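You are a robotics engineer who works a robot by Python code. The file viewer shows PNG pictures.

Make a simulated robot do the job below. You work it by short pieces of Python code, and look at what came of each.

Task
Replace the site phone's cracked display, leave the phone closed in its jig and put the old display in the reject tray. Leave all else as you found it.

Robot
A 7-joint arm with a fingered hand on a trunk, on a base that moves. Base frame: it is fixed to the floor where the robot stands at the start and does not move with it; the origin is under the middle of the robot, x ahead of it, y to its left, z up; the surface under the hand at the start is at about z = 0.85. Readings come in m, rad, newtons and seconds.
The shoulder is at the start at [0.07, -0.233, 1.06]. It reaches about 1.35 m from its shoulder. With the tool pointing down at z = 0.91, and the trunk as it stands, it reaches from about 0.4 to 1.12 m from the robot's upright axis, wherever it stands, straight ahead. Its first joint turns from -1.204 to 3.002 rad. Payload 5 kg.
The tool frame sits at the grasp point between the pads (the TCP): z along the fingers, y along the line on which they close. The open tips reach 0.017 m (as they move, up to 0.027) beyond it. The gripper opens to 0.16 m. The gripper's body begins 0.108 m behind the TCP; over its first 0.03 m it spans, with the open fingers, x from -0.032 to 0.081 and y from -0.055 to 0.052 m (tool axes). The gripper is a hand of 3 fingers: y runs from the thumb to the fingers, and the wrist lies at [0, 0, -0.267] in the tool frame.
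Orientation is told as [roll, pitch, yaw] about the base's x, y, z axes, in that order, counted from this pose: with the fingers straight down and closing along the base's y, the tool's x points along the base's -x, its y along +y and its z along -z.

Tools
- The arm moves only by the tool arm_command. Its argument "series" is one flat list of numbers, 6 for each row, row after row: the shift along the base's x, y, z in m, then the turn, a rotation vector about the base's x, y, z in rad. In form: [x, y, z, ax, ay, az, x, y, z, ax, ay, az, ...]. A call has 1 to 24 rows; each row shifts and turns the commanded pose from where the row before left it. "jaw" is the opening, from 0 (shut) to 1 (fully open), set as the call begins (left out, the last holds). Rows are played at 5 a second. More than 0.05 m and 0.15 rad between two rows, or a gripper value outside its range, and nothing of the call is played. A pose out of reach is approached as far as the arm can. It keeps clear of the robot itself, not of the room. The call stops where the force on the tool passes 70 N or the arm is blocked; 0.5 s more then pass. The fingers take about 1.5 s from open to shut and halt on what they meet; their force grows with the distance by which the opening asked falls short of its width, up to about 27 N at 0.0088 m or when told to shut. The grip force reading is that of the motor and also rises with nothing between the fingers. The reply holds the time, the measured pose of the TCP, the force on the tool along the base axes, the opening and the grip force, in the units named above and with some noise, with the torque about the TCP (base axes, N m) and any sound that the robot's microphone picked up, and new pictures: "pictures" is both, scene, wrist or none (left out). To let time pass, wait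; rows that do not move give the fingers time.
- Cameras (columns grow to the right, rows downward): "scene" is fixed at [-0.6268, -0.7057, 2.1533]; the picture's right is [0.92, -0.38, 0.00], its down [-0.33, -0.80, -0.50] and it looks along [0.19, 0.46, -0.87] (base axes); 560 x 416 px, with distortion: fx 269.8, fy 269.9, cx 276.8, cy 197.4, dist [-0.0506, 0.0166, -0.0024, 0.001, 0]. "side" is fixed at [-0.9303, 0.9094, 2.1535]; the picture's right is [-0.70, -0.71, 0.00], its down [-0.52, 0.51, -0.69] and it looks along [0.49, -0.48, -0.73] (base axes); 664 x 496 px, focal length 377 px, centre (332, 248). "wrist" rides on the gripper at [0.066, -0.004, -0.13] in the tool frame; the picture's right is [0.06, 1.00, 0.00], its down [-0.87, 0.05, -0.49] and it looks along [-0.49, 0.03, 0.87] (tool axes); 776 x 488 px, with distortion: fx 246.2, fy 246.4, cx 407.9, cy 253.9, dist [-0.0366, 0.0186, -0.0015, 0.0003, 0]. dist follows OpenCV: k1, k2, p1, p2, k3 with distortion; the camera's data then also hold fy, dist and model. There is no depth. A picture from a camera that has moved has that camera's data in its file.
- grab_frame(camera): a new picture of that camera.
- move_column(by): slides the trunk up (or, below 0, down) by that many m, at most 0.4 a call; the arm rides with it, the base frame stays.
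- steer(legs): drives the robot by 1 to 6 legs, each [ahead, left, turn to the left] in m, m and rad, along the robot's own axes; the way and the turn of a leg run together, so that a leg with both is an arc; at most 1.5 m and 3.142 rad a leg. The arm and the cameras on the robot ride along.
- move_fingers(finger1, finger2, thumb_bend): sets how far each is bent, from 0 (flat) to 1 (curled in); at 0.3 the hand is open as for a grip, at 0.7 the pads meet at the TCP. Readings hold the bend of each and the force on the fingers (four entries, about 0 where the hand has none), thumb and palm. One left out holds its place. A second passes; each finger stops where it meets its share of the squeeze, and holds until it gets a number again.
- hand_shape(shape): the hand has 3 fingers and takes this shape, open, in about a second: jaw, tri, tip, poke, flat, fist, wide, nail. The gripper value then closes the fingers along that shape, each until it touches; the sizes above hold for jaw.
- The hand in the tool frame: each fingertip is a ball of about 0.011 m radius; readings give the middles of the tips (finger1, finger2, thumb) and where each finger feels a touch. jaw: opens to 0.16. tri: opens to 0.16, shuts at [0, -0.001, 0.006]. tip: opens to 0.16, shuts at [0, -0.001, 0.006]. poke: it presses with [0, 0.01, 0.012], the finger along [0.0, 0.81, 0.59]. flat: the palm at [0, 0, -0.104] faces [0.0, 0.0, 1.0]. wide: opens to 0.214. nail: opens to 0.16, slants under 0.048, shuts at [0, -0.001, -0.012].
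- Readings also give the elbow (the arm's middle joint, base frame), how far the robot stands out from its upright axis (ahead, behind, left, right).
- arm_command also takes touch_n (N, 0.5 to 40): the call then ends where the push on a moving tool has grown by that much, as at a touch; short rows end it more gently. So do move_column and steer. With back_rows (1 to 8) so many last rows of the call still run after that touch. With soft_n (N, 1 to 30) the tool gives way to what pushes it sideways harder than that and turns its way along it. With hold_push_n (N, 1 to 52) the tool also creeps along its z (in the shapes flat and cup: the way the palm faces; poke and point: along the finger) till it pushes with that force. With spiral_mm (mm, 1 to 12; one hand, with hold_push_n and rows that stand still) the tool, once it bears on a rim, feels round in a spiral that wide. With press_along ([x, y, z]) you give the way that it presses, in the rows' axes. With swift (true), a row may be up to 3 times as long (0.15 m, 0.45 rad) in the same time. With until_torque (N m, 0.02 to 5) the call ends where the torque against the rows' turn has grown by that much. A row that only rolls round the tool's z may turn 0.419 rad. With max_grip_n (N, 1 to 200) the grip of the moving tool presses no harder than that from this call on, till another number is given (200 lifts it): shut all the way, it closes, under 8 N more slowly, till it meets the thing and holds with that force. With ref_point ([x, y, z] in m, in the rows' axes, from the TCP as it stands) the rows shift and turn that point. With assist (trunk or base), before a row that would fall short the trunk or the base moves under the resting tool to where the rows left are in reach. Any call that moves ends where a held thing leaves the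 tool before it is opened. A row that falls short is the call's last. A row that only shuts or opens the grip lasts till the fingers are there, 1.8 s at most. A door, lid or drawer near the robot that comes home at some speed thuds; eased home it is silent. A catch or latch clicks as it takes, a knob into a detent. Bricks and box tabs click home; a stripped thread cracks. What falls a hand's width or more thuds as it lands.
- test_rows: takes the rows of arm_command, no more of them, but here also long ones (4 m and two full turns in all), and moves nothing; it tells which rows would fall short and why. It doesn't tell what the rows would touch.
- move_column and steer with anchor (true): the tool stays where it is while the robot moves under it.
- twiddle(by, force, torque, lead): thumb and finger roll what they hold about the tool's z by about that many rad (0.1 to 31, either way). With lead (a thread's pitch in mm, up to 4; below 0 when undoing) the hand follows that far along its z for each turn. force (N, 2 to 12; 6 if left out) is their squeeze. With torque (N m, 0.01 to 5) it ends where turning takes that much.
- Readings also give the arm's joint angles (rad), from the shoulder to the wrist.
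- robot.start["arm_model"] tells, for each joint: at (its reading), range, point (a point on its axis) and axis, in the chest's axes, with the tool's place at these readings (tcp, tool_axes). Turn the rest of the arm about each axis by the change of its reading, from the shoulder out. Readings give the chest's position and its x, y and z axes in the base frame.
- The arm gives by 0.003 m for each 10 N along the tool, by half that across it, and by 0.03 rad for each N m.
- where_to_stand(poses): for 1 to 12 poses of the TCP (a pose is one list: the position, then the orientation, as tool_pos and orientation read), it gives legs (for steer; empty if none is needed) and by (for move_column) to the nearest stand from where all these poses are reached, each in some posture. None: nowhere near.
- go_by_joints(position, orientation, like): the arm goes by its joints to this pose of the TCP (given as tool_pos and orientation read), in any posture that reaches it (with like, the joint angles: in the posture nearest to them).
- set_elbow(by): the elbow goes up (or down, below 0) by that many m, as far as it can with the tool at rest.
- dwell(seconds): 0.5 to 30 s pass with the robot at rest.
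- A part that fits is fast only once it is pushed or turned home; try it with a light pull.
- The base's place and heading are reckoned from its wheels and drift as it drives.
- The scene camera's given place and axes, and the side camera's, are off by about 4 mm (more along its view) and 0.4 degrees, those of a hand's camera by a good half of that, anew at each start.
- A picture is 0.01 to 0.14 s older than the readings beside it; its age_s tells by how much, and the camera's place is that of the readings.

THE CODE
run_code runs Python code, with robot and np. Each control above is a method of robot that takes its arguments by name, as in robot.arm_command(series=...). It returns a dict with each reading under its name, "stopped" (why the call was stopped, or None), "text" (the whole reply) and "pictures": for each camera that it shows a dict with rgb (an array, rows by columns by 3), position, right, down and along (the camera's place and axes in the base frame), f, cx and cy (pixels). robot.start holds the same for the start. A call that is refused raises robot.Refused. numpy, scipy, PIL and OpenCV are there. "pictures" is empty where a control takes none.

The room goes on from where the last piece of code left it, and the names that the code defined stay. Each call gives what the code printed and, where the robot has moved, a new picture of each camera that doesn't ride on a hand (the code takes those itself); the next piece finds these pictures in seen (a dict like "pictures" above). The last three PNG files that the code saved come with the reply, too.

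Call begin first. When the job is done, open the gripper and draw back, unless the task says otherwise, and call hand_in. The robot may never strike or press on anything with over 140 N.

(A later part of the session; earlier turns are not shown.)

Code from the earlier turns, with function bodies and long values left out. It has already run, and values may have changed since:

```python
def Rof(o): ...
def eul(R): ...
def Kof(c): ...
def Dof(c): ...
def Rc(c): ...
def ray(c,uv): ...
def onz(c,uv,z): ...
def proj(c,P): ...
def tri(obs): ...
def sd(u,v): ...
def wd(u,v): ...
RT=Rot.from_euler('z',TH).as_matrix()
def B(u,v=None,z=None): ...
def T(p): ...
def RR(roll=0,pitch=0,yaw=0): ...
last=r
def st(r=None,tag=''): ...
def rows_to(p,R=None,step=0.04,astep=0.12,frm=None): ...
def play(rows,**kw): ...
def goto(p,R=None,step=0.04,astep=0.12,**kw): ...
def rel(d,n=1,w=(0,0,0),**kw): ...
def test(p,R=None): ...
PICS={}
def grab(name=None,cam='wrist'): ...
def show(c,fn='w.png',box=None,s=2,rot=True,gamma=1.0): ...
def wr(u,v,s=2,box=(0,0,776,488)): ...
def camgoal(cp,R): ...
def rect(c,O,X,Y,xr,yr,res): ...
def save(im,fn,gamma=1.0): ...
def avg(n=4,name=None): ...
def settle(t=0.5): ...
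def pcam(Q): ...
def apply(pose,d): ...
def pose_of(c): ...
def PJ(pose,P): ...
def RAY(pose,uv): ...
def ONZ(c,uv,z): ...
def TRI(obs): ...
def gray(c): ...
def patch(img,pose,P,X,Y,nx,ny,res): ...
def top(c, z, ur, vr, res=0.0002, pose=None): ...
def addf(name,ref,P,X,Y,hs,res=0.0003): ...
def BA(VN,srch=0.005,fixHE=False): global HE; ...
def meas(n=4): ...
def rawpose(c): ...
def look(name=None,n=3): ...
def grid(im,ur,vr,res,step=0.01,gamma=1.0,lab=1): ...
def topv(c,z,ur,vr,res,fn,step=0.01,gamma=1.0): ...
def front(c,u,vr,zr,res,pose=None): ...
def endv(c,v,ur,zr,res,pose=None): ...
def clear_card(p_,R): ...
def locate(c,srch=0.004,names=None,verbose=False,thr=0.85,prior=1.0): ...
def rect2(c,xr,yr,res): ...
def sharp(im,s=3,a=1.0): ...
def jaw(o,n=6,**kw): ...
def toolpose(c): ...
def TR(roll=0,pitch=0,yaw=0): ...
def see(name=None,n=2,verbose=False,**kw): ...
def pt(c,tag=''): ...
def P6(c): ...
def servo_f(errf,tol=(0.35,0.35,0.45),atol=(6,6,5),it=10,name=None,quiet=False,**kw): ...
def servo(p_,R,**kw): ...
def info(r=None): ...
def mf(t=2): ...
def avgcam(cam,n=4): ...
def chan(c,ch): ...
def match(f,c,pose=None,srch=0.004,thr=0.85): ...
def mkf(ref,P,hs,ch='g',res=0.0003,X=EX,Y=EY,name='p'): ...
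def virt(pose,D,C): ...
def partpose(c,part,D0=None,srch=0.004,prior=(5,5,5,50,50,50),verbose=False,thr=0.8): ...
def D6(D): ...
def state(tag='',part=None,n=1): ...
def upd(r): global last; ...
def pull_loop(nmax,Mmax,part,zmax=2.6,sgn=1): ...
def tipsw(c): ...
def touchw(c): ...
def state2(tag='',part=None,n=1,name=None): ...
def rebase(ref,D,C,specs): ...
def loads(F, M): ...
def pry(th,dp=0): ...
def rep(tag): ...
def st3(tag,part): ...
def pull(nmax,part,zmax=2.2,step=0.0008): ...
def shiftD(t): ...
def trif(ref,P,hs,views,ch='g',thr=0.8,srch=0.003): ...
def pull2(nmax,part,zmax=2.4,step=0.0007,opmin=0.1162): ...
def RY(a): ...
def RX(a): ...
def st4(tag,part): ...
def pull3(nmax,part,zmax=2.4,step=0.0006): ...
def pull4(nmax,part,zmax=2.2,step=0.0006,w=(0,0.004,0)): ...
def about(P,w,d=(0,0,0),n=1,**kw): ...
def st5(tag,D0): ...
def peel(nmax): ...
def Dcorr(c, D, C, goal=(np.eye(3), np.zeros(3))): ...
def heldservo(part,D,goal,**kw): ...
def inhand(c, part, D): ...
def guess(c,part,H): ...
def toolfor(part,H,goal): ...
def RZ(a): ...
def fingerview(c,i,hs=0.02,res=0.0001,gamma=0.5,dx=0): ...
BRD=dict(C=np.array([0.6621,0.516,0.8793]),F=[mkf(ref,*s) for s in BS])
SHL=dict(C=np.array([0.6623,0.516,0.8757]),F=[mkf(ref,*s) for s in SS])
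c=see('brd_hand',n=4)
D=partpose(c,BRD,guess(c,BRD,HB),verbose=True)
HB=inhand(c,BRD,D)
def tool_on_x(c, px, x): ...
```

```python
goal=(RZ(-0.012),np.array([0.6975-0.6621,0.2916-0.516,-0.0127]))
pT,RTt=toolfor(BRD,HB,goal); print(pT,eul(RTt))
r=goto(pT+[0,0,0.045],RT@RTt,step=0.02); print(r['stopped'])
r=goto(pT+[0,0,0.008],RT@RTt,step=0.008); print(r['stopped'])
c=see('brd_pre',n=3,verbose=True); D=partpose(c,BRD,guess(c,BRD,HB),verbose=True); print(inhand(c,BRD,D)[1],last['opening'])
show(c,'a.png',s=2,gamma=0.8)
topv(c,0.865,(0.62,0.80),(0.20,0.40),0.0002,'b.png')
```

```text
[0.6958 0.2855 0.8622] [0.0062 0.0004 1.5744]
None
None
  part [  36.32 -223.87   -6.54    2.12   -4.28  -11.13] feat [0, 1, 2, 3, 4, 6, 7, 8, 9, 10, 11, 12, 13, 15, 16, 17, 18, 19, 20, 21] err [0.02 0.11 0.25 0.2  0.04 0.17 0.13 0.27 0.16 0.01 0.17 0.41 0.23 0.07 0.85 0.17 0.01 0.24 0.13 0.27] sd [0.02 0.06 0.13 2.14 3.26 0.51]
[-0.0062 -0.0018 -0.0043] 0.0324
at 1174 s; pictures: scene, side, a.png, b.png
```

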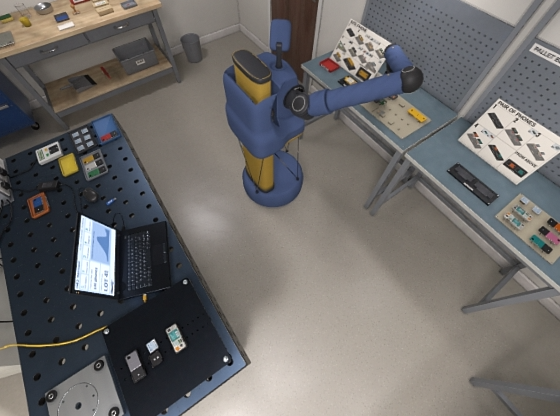

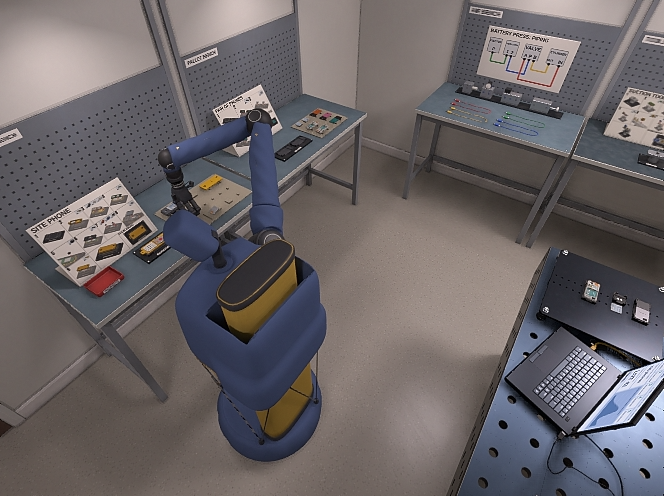

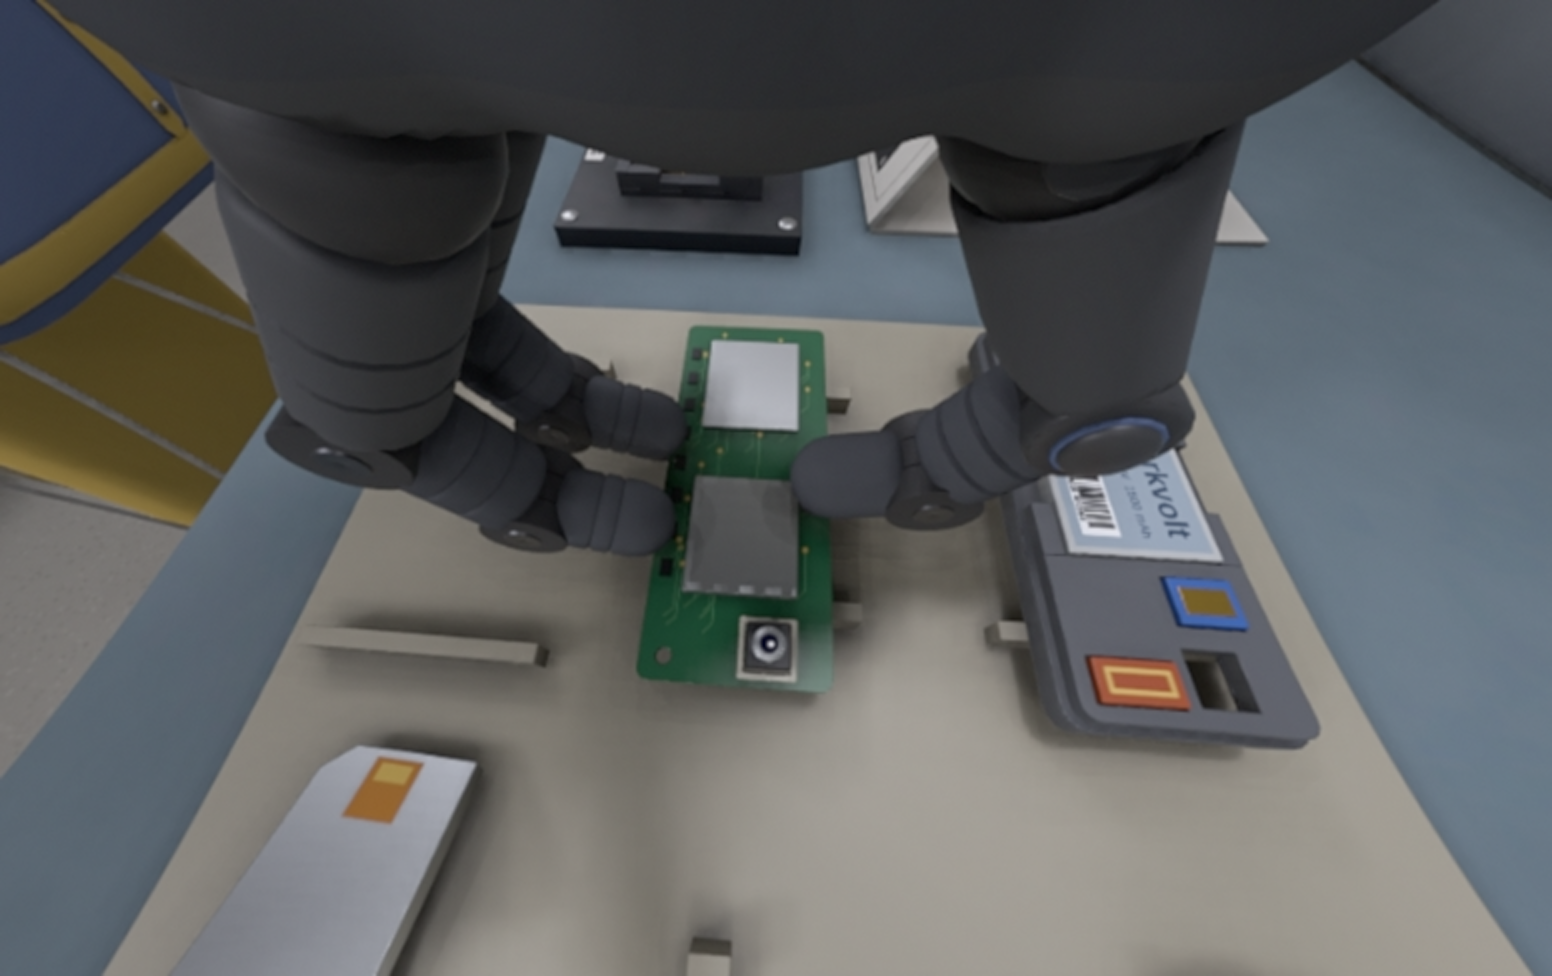

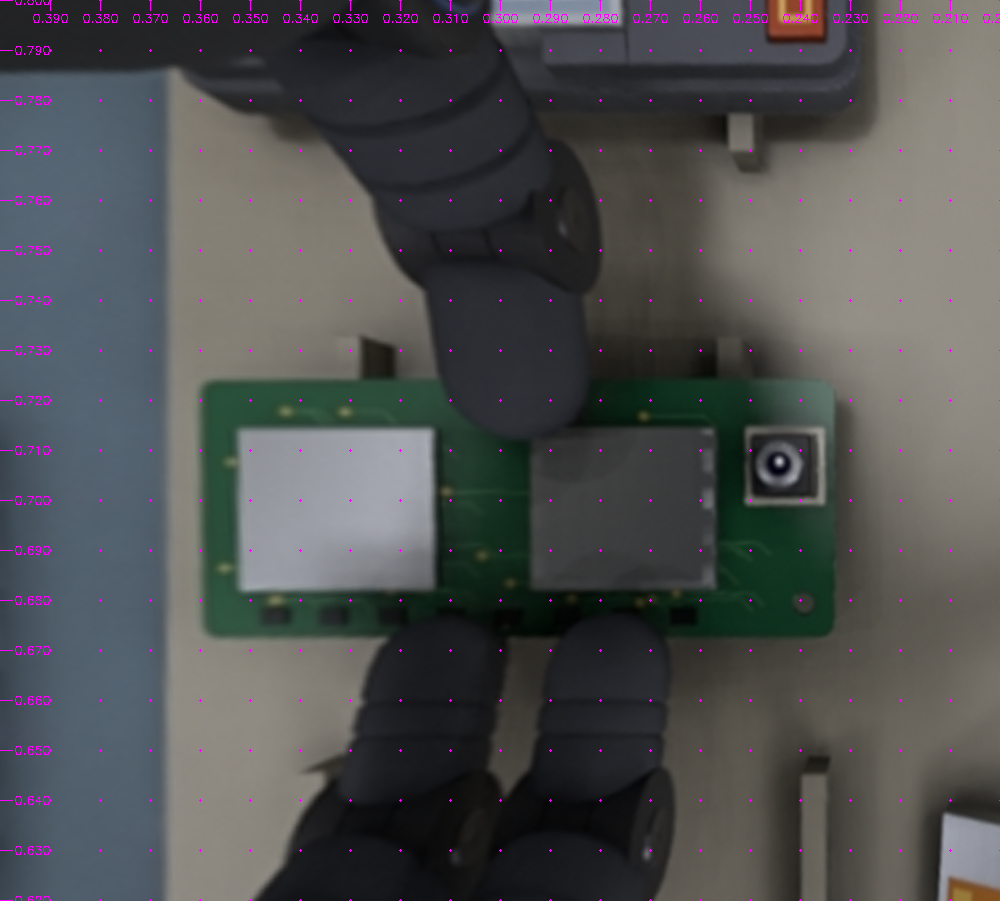

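```python
print(ONZ(PICS['b0'],np.array([776-1222/2-.5,488-628/2-.5]),0.865))
rel((0.0015,0,-0.003),3)
F0=mf(1.5); print(F0)
for i in range(10):
    rel((0,0,-0.0007),1); F=mf(0.8); c=see(n=1); D=partpose(c,BRD,guess(c,BRD,HB)); print(i,np.round(F,2),np.round(D6(D),1),np.round(inhand(c,BRD,D)[1]*1e3,2))
    if F[2]-F0[2]>0.6: break
```

```text
[0.6757 0.332  0.865 ]
[ 0.1743 -0.0966 -0.3   ]
0 [ 0.07 -0.33 -0.06] [  38.1 -225.3   -8.7    0.5   -4.1  -11.3] [-6.18 -1.78 -4.31]
1 [ 0.01 -0.06 -0.23] [  37.5 -224.8   -9.7    0.7   -4.6  -11.3] [-6.15 -1.78 -4.36]
2 [ 0.06  0.23 -0.39] [  36.8 -224.8  -10.7    2.6   -4.1  -11. ] [-6.14 -1.78 -4.38]
3 [-0.17  0.43  1.21] [  38.6 -225.1  -11.6    1.3    2.3  -12.4] [-6.18 -2.08 -4.54]
at 1184 s; pictures: scene, side
```

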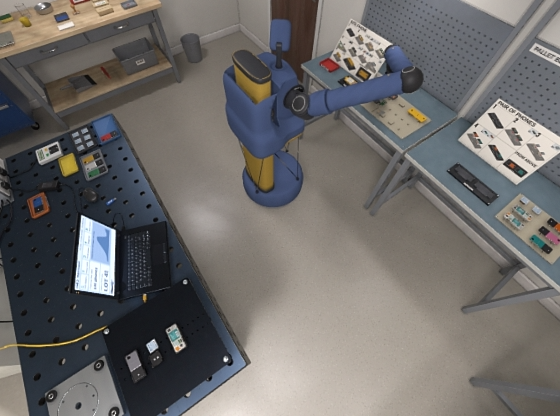

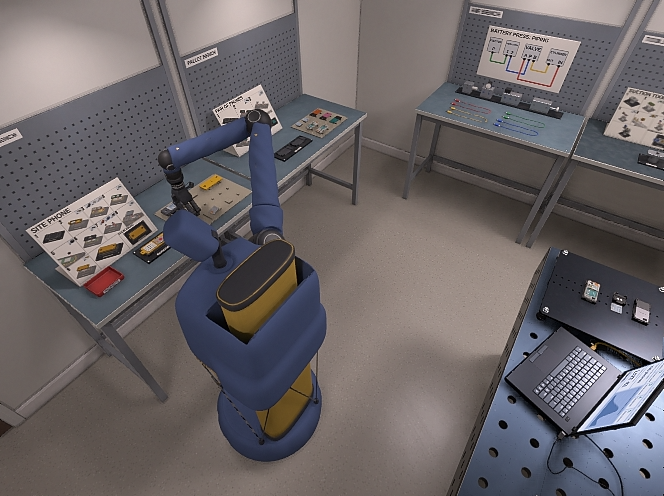

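```python
def state3(tag,part,D0,n=1,name=None):
    F=mf(0.6); c=see(name,n=n); D=partpose(c,part,D0,srch=0.005); Rt,p_=toolpose(c)
    print(tag,'F',np.round(F,1),'tool',np.round(p_*1e3,1),np.round(eul(Rt),3),'part',np.round(D6(D),1) if D else None,'ff',[last['finger forces'][i] for i in(0,1,4)],'open',last['opening'],'\n      tips',tipsw(c).tolist(),'touch',touchw(c)); return F,c,(D or D0)
for o in (0.0365,0.040,0.044,0.048):
    jaw(o,5); F,c,D=state3('o%.0f'%(o*1e3),BRD,D)
show(c,'a.png',box=(250,100,560,400),s=4,gamma=0.7)
```

```text
part not found [4]
o36 F [-0.4  0.3  1.8] tool [699.  285.5 864. ] [ 0.    -0.     1.574] part None ff [0.0, 0.1, 3.1] open 0.0361 
      tips [[670.8, 270.4, 875.4], [669.9, 300.9, 875.4], [729.1, 285.0, 877.5]] touch [None, None, [729.3, 285.5, 868.0]]
o40 F [-0.7  0.3  1.4] tool [699.  283.9 864.7] [0.002 0.006 1.576] part [  39.8 -221.2  -22.4  -48.1  -28.8   68.2] ff [0.0, 0.0, 2.4] open 0.0399 
      tips [[668.2, 268.9, 876.0], [668.0, 299.2, 876.2], [732.7, 283.8, 878.9]] touch [None, None, [732.0, 284.3, 868.4]]
o44 F [-0.5 -0.   1.7] tool [698.9 283.9 864.7] [0.002 0.006 1.576] part [  40.2 -221.6  -23.8  -57.7  -26.7   96.7] ff [0.0, 0.1, 2.5] open 0.0423 
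      tips [[666.3, 268.5, 876.8], [666.8, 299.1, 875.9], [732.7, 284.5, 878.1]] touch [None, None, [732.8, 283.7, 867.6]]
o48 F [ 0.5 -0.4  4.2] tool [699.  284.3 865.5] [-0.     0.006  1.574] part [  42.8 -221.4  -25.   -70.   -23.1  102.4] ff [0.0, 0.1, 6.0] open 0.0487 
      tips [[664.7, 268.9, 878.6], [665.0, 299.3, 877.4], [735.5, 284.7, 877.7]] touch [None, None, [734.7, 284.9, 867.0]]
at 1194 s; pictures: scene, side, a.png
```

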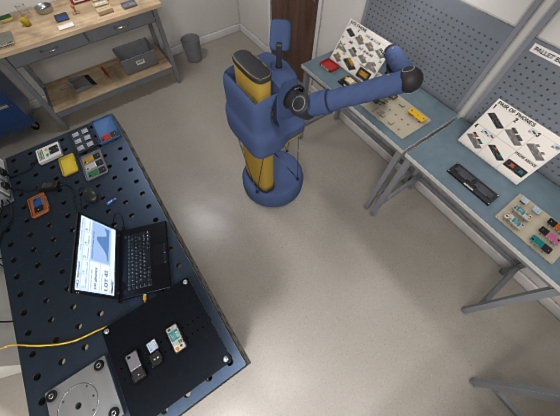

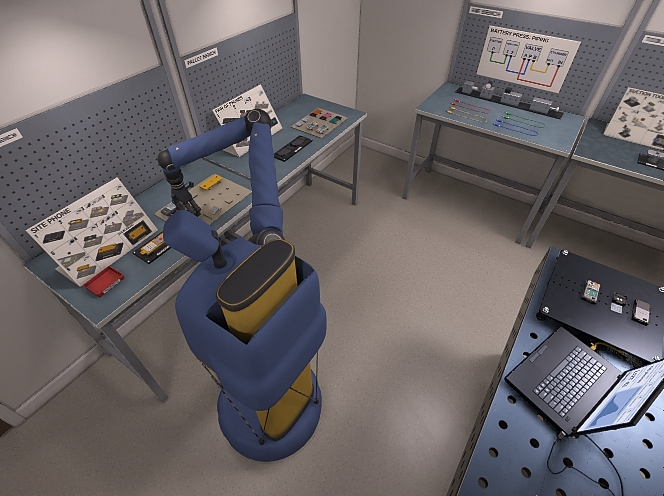

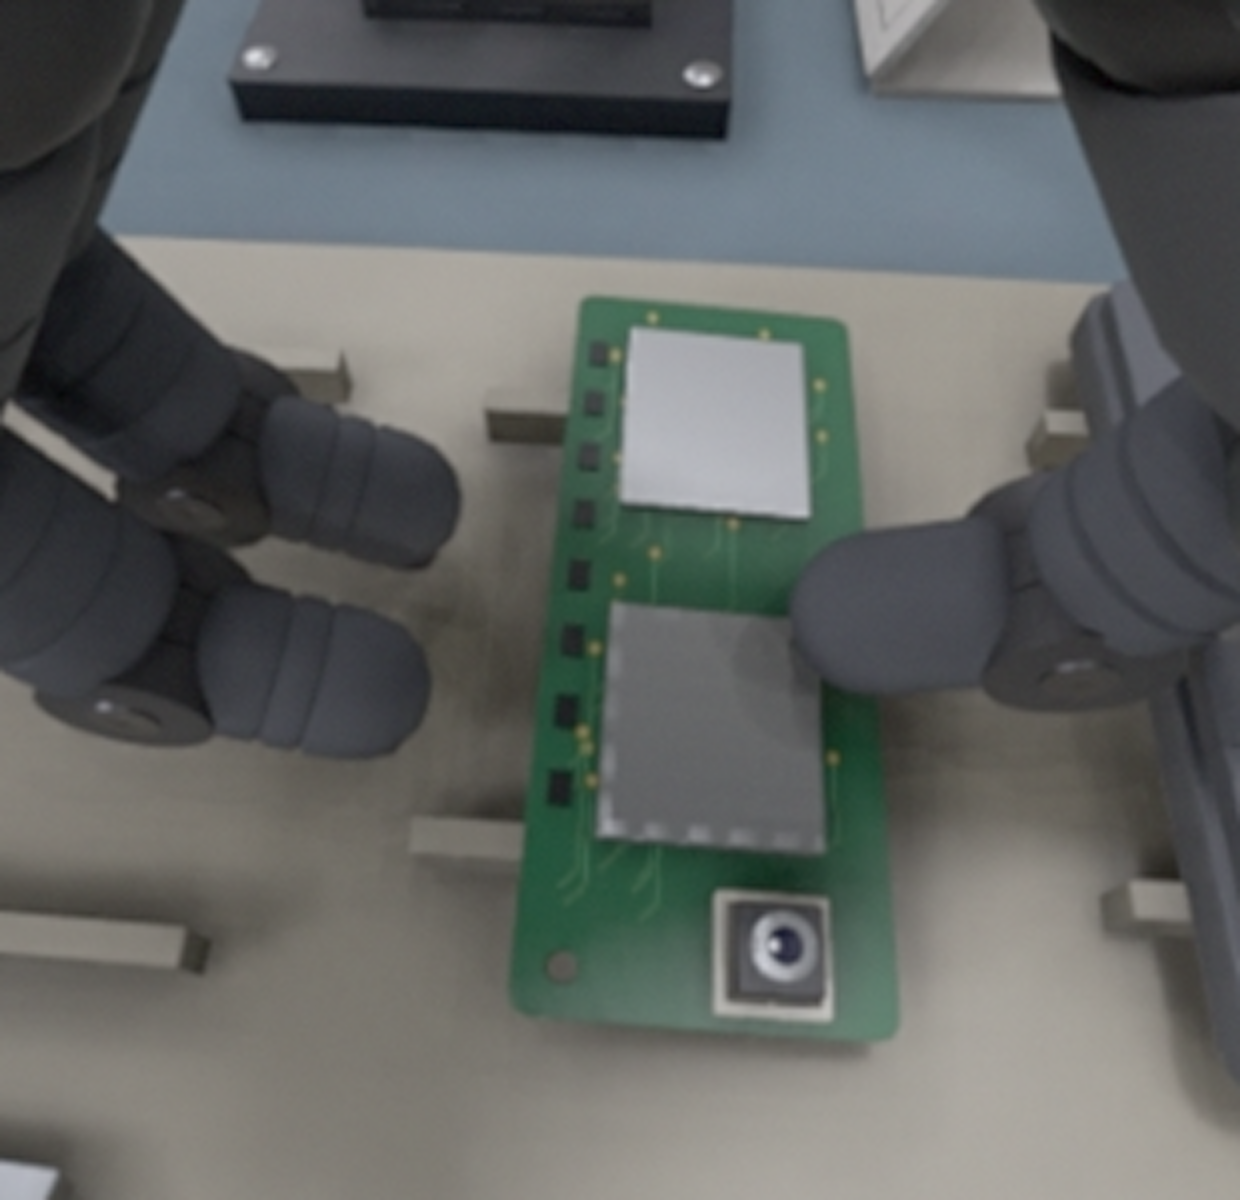

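```python
D=(RZ(-0.012),np.array([0.052,-0.226,-0.0115]))
F,c,D=state3('now',BRD,D,n=2)
rel((0,0,0.0013),1)
F,c,D=state3('eased',BRD,D,n=2)
topv(c,0.867,(0.64,0.80),(0.21,0.38),0.00016,'b.png')
```

```text
now F [ 2.2 -0.8  4.9] tool [699.2 284.2 865.6] [-0.001  0.006  1.574] part [  50.7 -225.8   -9.6   -4.8   60.7   -7.7] ff [0.0, 0.0, 5.9] open 0.0487 
      tips [[664.8, 268.9, 878.7], [665.2, 299.3, 877.5], [734.8, 284.0, 877.6]] touch [None, None, [735.7, 283.9, 867.3]]
eased F [ 1.5 -0.5  4.6] tool [698.8 284.7 866.4] [-0.     0.006  1.574] part [  50.6 -225.3   -9.4   -2.8   52.8   -6.9] ff [0.0, 0.0, 5.5] open 0.049 
      tips [[664.4, 269.4, 879.5], [664.8, 299.8, 878.3], [734.3, 284.5, 878.4]] touch [None, None, [734.3, 284.8, 868.3]]
at 1197 s; pictures: scene, side, b.png
```

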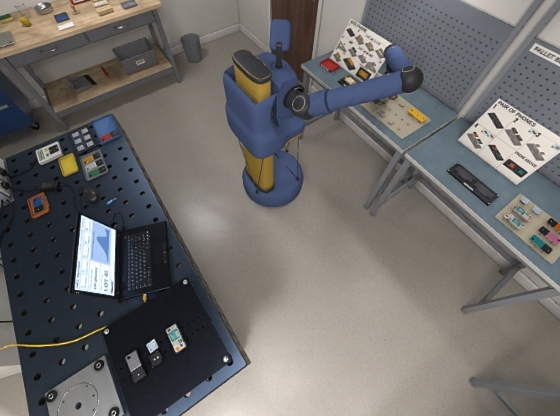

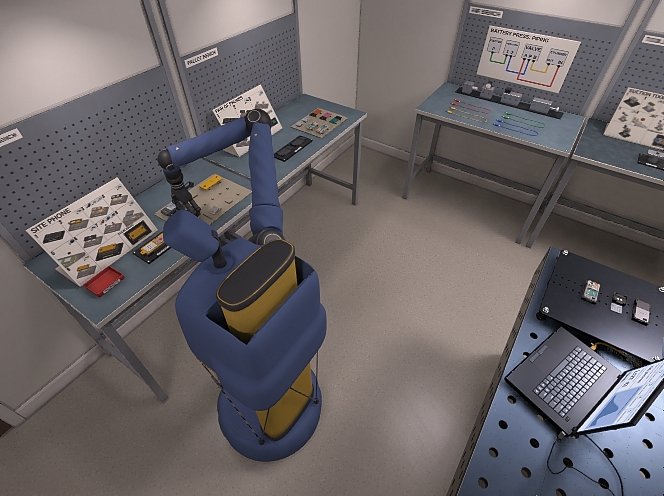

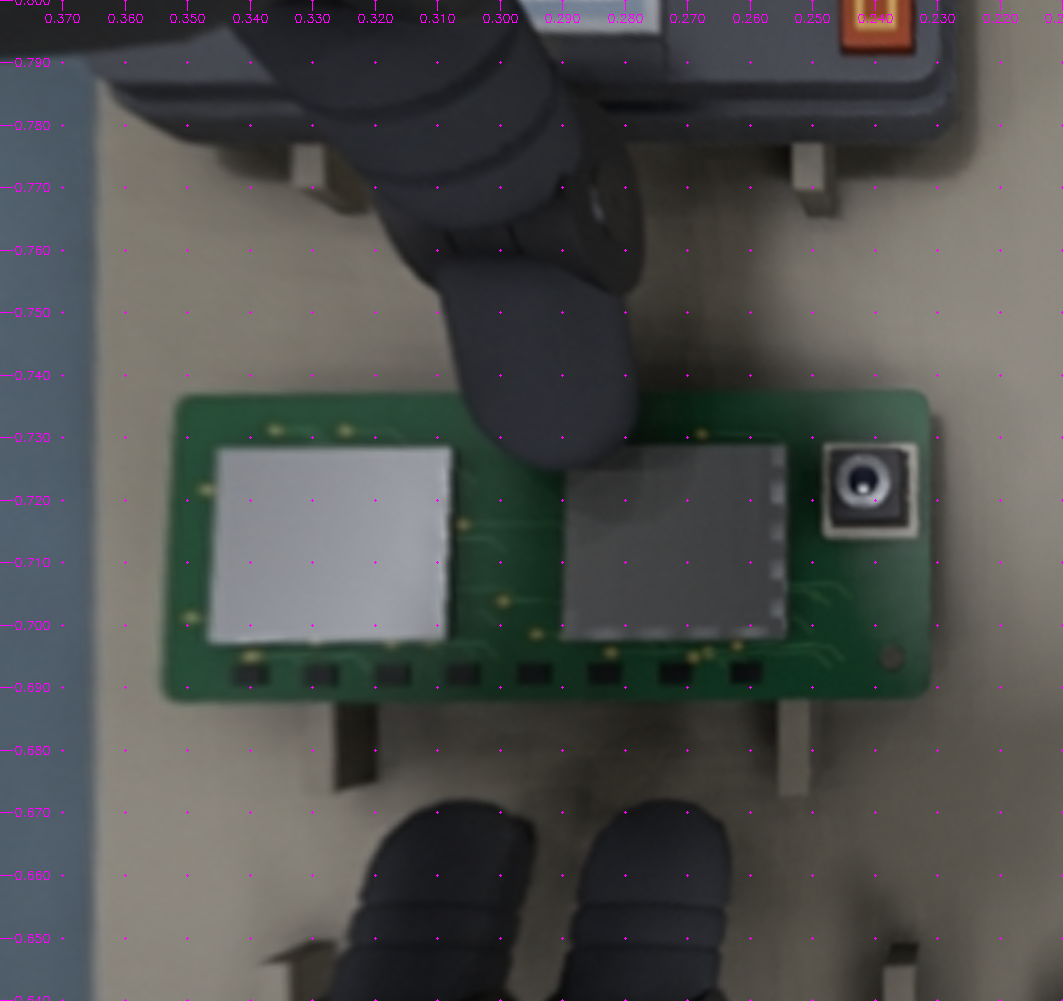

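```python
for i in range(5):
    rel((0,0,0.0008),1); F,c,D=state3('up%d'%i,BRD,D)
    if F[2]<0.8: break
rel((-0.004,0,0),4); D=shiftD(D,(-0.004,0,0)) if False else (D[0],D[1]+[-0.004,0,0]); F,c,D=state3('back',BRD,D)
jaw(0.040,5); D=(D[0],D[1]+[-0.004,0,0]); F,c,D=state3('o40',BRD,D)
show(c,'a.png',box=(250,100,560,400),s=4,gamma=0.7)
```

```text
up0 F [-0.2  0.   2.7] tool [698.9 284.5 866.5] [0.002 0.006 1.575] part [  50.7 -225.4  -10.7   -1.1    1.3   -7.4] ff [0.0, 0.0, 3.2] open 0.049 
      tips [[664.6, 269.2, 879.7], [664.9, 299.6, 878.5], [736.3, 284.3, 877.9]] touch [None, None, [735.6, 283.9, 867.9]]
up1 F [-0.6 -0.5  1.2] tool [698.2 284.7 866.7] [0.005 0.005 1.575] part [  50.7 -225.3  -10.8   -0.3    2.5   -2.3] ff [0.0, 0.0, 2.8] open 0.049 
      tips [[663.9, 269.3, 879.9], [664.3, 299.7, 878.8], [735.7, 284.4, 878.0]] touch [None, None, [736.2, 283.4, 869.0]]
up2 F [-0.2 -0.2  0.1] tool [697.3 285.5 866.9] [0.005 0.005 1.576] part [  49.8 -224.4  -10.7  -11.4   -0.8   -9.7] ff [0.0, 0.0, 1.6] open 0.0492 
      tips [[663.0, 270.1, 880.1], [663.4, 300.5, 879.0], [734.1, 285.6, 878.7]] touch [None, None, [736.3, 282.4, 867.7]]
back F [-0.2  0.3  0. ] tool [693.6 285.1 867.4] [0.005 0.006 1.576] part [  46.3 -223.7  -10.8   -0.5  -16.6  -48.9] ff [0.1, 0.1, 1.4] open 0.0491 
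      tips [[659.4, 269.7, 880.6], [659.7, 300.1, 879.5], [730.5, 285.2, 879.2]] touch [None, None, [732.5, 282.1, 868.0]]
o40 F [ 0.  -0.1 -0.1] tool [693.6 285.1 867.4] [0.005 0.006 1.576] part [  40.4 -223.6   -8.    12.2    2.2  -57.8] ff [0.0, 0.1, 2.3] open 0.0405 
      tips [[663.9, 270.2, 881.2], [663.3, 299.2, 881.0], [725.2, 285.3, 881.3]] touch [None, None, [721.6, 286.3, 870.0]]
at 1207 s; pictures: scene, side, a.png
```

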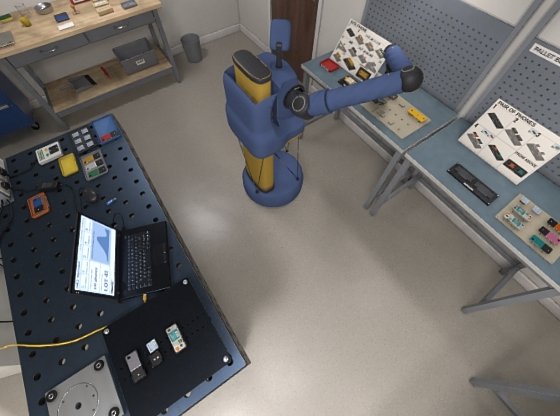

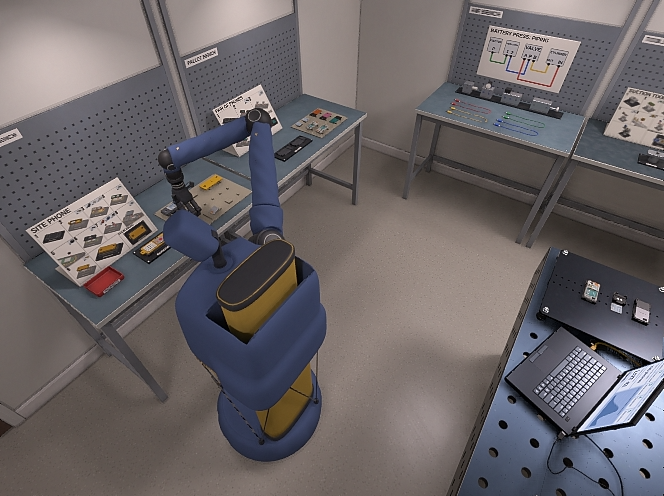

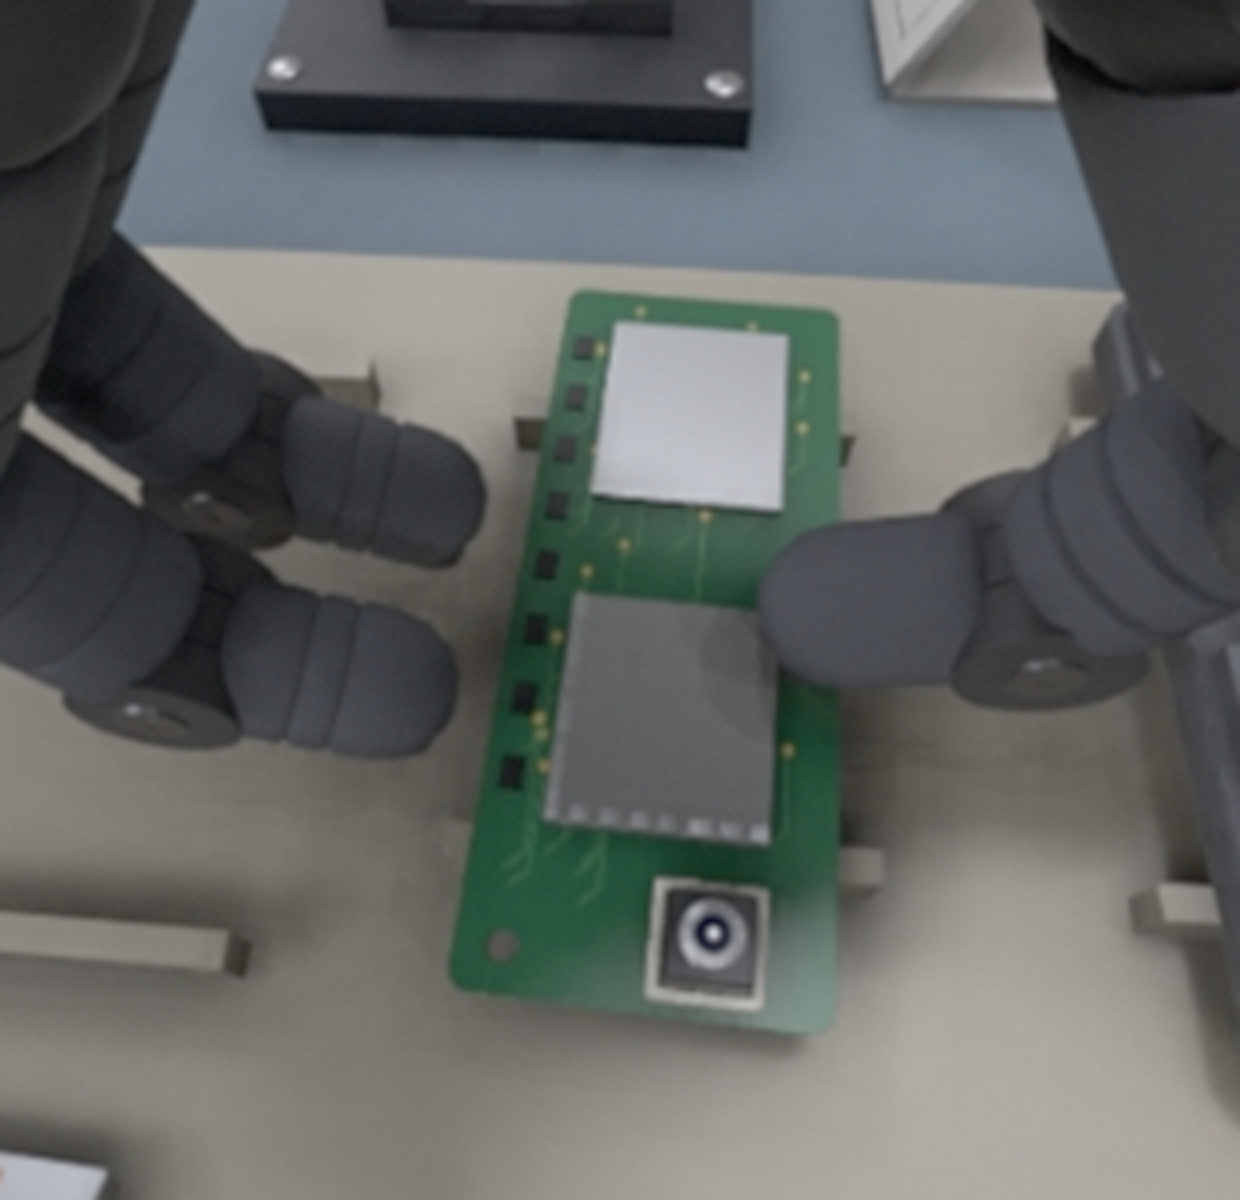

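```python
Pth=np.array([0.7252,0.2853,0.871])
about(Pth,(0,0.042,0),(0.001,0,-0.002),4); F,c,D=state3('roll',BRD,D)
for i in range(6):
    rel((0,0,-0.0007),1); F,c,D=state3('dn%d'%i,BRD,D)
    if F[2]>1.2: break
show(c,'a.png',box=(250,100,560,400),s=4,gamma=0.7)
```

```text
roll F [ 0.2  0.2 -0.1] tool [695.7 284.6 866.6] [0.04  0.006 1.575] part [  42.1 -224.    -8.3    8.1   49.6  -60.1] ff [0.1, 0.1, 2.2] open 0.04 
      tips [[666.4, 269.8, 881.4], [665.9, 298.8, 881.3], [727.1, 284.3, 880.6]] touch [None, None, [725.2, 285.5, 868.9]]
dn0 F [-0.1 -0.  -0.3] tool [694.8 283.7 865.9] [0.04  0.006 1.575] part [  42.2 -224.9   -9.7    9.1   39.8  -59.1] ff [0.0, 0.0, 2.2] open 0.0402 
      tips [[665.4, 268.9, 880.8], [664.9, 297.9, 880.7], [727.6, 283.7, 880.0]] touch [None, None, [724.8, 284.3, 868.8]]
dn1 F [-0.1  0.6  1.7] tool [695.2 285.  864.4] [0.038 0.005 1.574] part [  41.8 -223.6  -11.5    3.1   25.3  -60.9] ff [0.1, 0.1, 4.4] open 0.0403 
      tips [[665.9, 270.2, 879.2], [665.4, 299.2, 879.1], [727.7, 285.9, 876.8]] touch [None, None, [725.0, 286.2, 867.2]]
at 1213 s; pictures: scene, side, a.png
```

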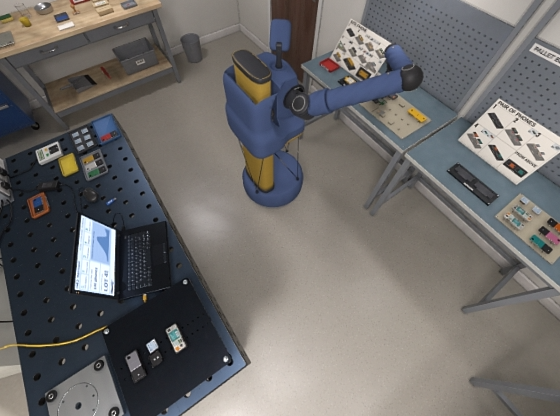

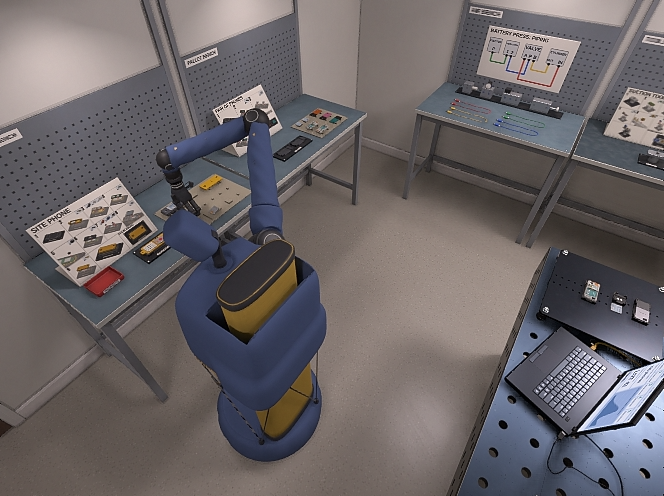

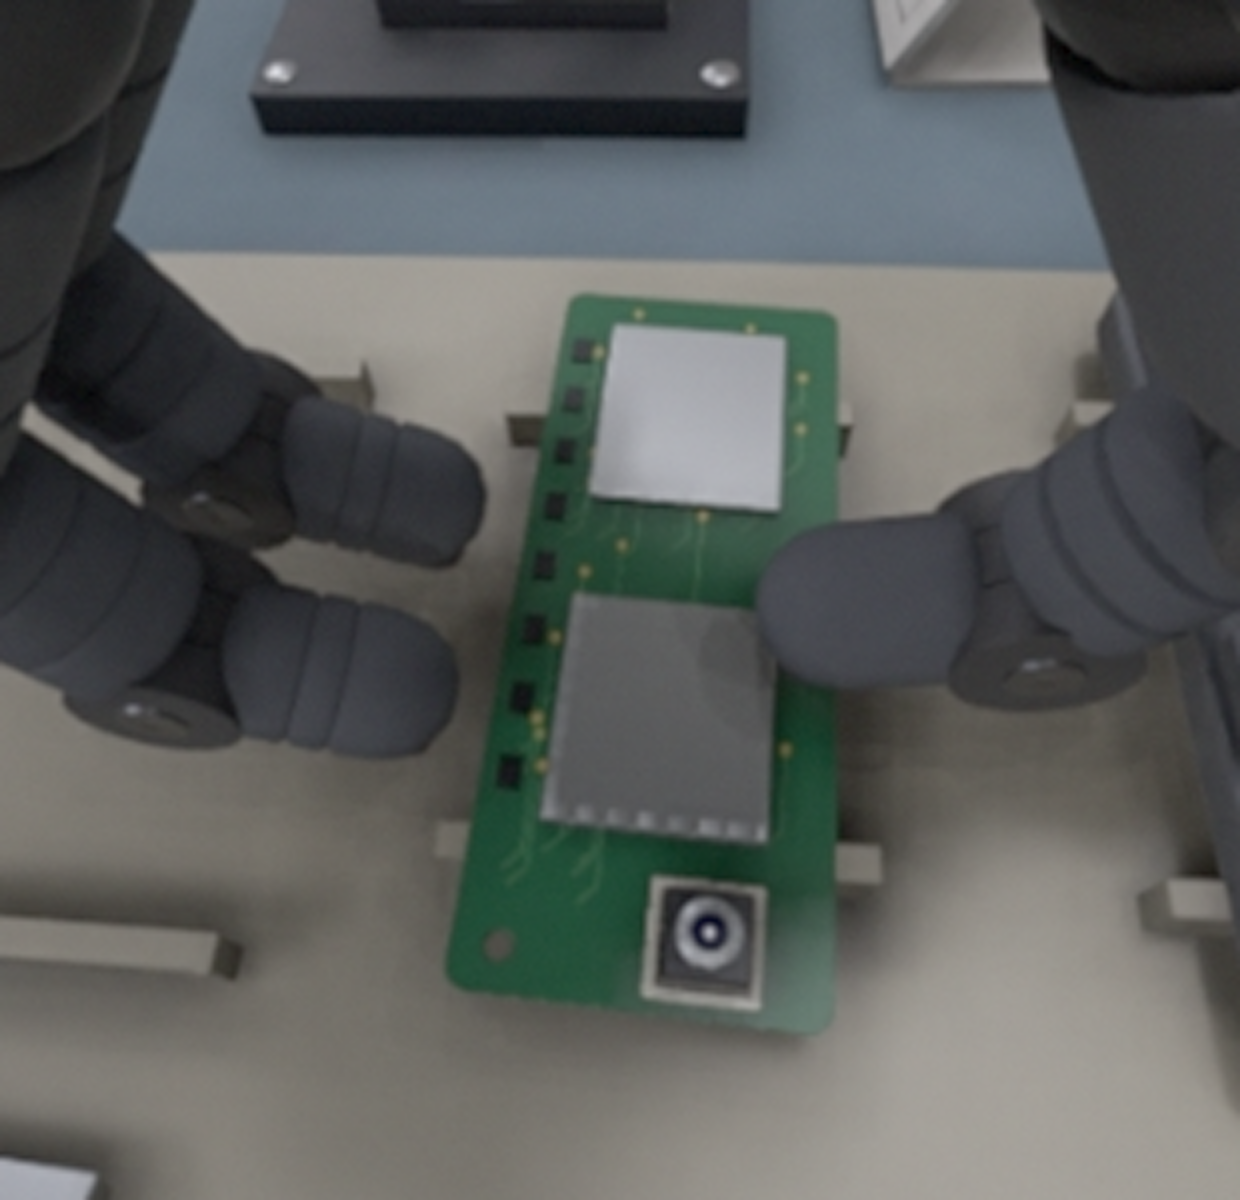

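```python
about(np.array([0.7277,0.2859,0.868]),(0,0.02,0),(0,0,-0.0003),2); F,c,D=state3('roll',BRD,D)
for i in range(4):
    if F[2]>3.3: break
    rel((0,0,-0.0006),1); F,c,D=state3('dn%d'%i,BRD,D)
def brdpt(D,P): return D[0]@(np.array(P)-BRD['C'])+BRD['C']+D[1]
print('near edge',np.round(brdpt(D,(0.6379,0.494,0.8793))*1e3,1),np.round(brdpt(D,(0.6376,0.524,0.8793))*1e3,1),'far',np.round(brdpt(D,(0.6865,0.51,0.8793))*1e3,1))
```

```text
roll F [ 0.1 -0.4  2.1] tool [693.5 285.5 865.5] [0.066 0.002 1.576] part [  40.9 -223.1  -10.6    2.7   54.9  -59.9] ff [0.0, 0.0, 4.2] open 0.0403 
      tips [[664.6, 270.6, 881.1], [664.0, 299.6, 881.1], [726.3, 286.4, 877.0]] touch [None, None, [724.0, 288.3, 867.1]]
dn0 F [ 0.1 -0.9  3.8] tool [694.8 285.4 865.4] [0.065 0.002 1.576] part [  41.6 -223.1  -10.3    4.8   63.1  -60.6] ff [0.0, 0.0, 5.5] open 0.04 
      tips [[665.9, 270.5, 880.9], [665.3, 299.5, 880.9], [727.2, 286.4, 877.8]] touch [None, None, [726.1, 286.9, 867.7]]
near edge [678.3 272.4 870.5] [679.8 302.3 870.6] far [727.6 285.4 867.5]
at 1216 s; pictures: scene, side
```

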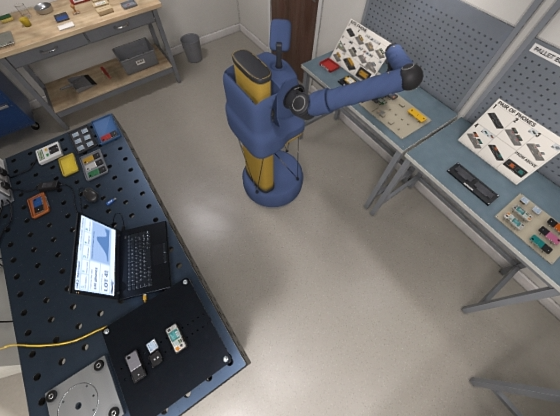

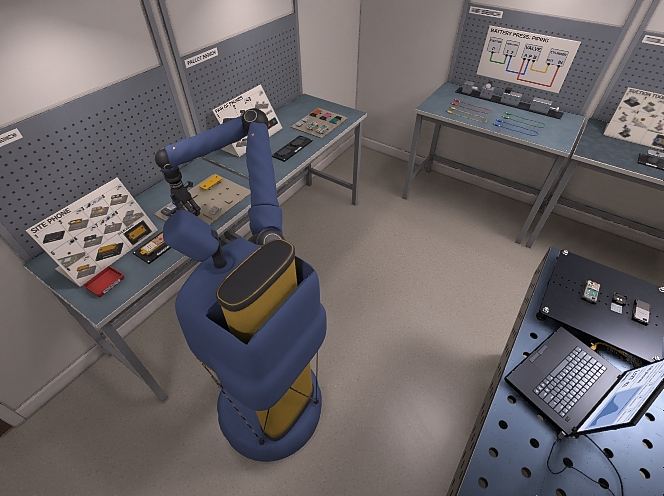

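```python
def edges(D): print('      near',np.round(brdpt(D,(0.6379,0.494,0.8793))*1e3,1),np.round(brdpt(D,(0.6376,0.524,0.8793))*1e3,1),'far',np.round(brdpt(D,(0.6865,0.51,0.8793))*1e3,1))
about(np.array([0.7272,0.2864,0.868]),(0,-0.062,0),(0.002,0,0.0006),5); F,c,D=state3('level',BRD,(RZ(-0.06),D[1]+[0.002,0,-0.001])); edges(D)
jaw(0.0365,5); F,c,D=state3('o36',BRD,(D[0],D[1]+[-0.002,0,0])); edges(D)
show(c,'a.png',box=(250,100,560,400),s=4,gamma=0.7)
```

```text
level F [-0.1 -0.6  3.5] tool [696.9 285.1 864.2] [0.004 0.    1.576] part [  43.9 -223.6  -11.3    2.6    4.7  -59.5] ff [0.0, 0.0, 3.3] open 0.0401 
      tips [[667.2, 270.1, 877.9], [666.6, 299.1, 877.9], [730.0, 285.4, 877.6]] touch [None, None, [729.0, 285.0, 867.9]]
      near [680.5 271.9 868.1] [682.  301.8 868.2] far [730.  285.  867.9]
o36 F [-0.6 -0.2  2.5] tool [696.7 285.3 864.3] [0.005 0.001 1.576] part [  41.9 -223.4  -11.1    1.8    4.9  -59.1] ff [0.1, 0.1, 3.4] open 0.0367 
      tips [[668.1, 270.0, 877.2], [667.6, 299.6, 876.2], [726.8, 285.5, 878.4]] touch [None, None, [727.9, 285.3, 867.7]]
      near [678.5 272.1 868.3] [680.  302.  868.3] far [728.  285.2 868. ]
at 1221 s; pictures: scene, side, a.png
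```

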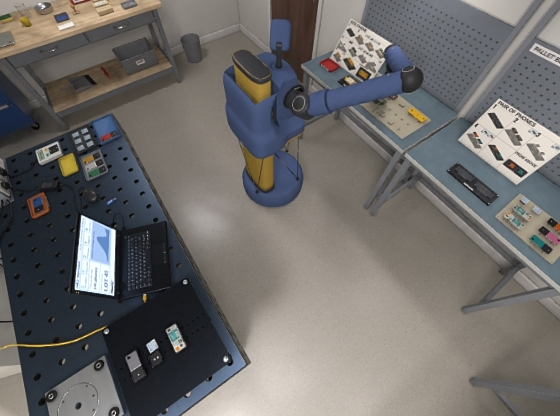

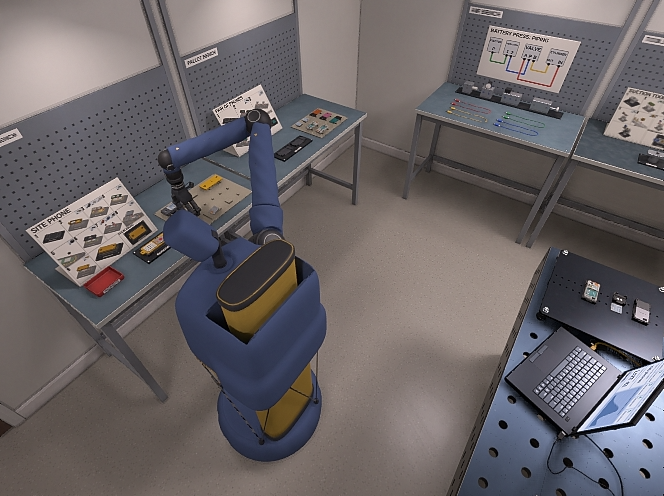

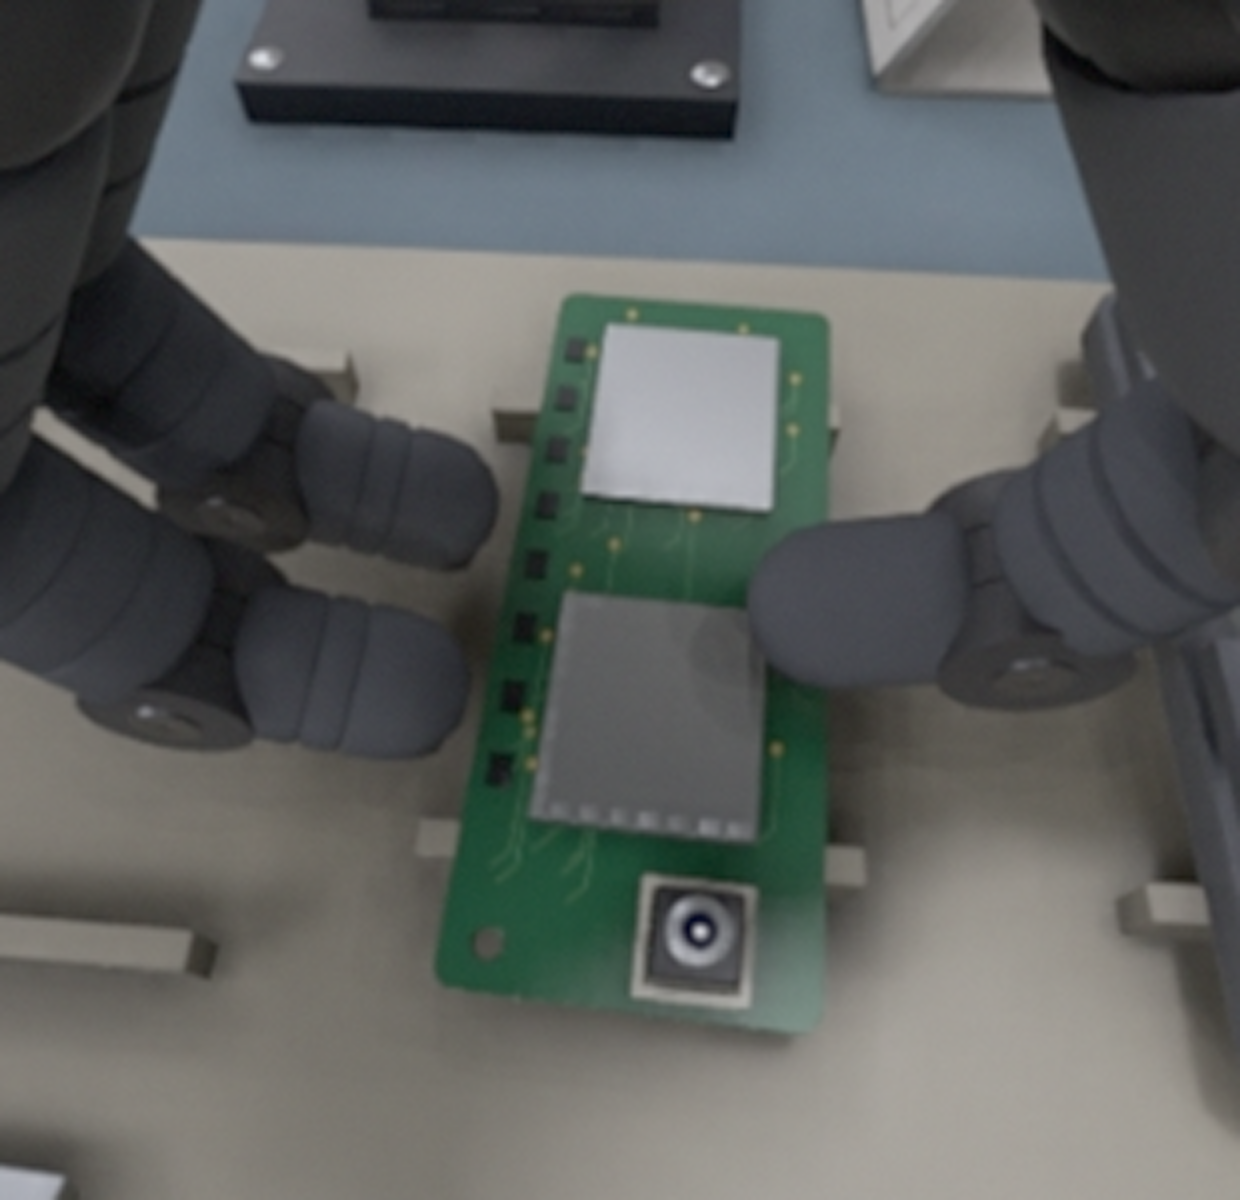

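```python
rel((0.002,0,0.0003),2); F,c,D=state3('shift',BRD,(D[0],D[1]+[0.002,0,0])); edges(D)
jaw(0.0328,5); F,c,D=state3('o33',BRD,(D[0],D[1]+[-0.002,0,0])); edges(D)
rel((0.0015,0,0),2)
jaw(0.029,6); F,c,D=state3('o29',BRD,D); edges(D); print(last['grasp_force'])
show(c,'a.png',box=(250,100,560,400),s=4,gamma=0.7)
```

```text
shift F [-0.4  0.4  2.4] tool [698.5 285.  864.4] [0.006 0.002 1.577] part [  43.7 -223.8  -11.2    0.1    4.2  -54.7] ff [0.0, 0.1, 3.0] open 0.0367 
      tips [[669.8, 269.8, 877.4], [669.3, 299.4, 876.3], [728.5, 285.3, 878.5]] touch [None, None, [729.2, 284.7, 868.9]]
      near [680.4 271.6 868.2] [681.8 301.5 868.2] far [729.8 284.9 868. ]
o33 F [-0.3  0.1  2. ] tool [698.5 285.  864.1] [0.007 0.    1.575] part [  42.1 -223.8  -11.3    2.9    2.6  -55.7] ff [0.0, 0.0, 3.8] open 0.0329 
      tips [[672.0, 269.7, 877.4], [671.2, 300.1, 875.6], [727.4, 285.1, 878.5]] touch [None, None, [725.1, 285.9, 867.9]]
      near [678.8 271.6 868. ] [680.2 301.6 868.1] far [728.2 284.9 868. ]
o29 F [-0.1 -0.3  3.3] tool [701.3 285.  863.1] [0.007 0.    1.575] part [  43.9 -223.7  -12.1    3.3    3.1  -51. ] ff [2.4, 2.4, 6.7] open 0.0302 
      tips [[676.1, 270.3, 876.2], [675.5, 300.2, 875.7], [728.2, 285.1, 878.7]] touch [[680.8, 266.7, 866.7], [683.0, 299.7, 867.0], [725.6, 285.3, 867.5]]
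      near [680.7 271.6 867.2] [681.9 301.5 867.3] far [730.1 285.1 867.1]
3.6
at 1229 s; pictures: scene, side, a.png
```

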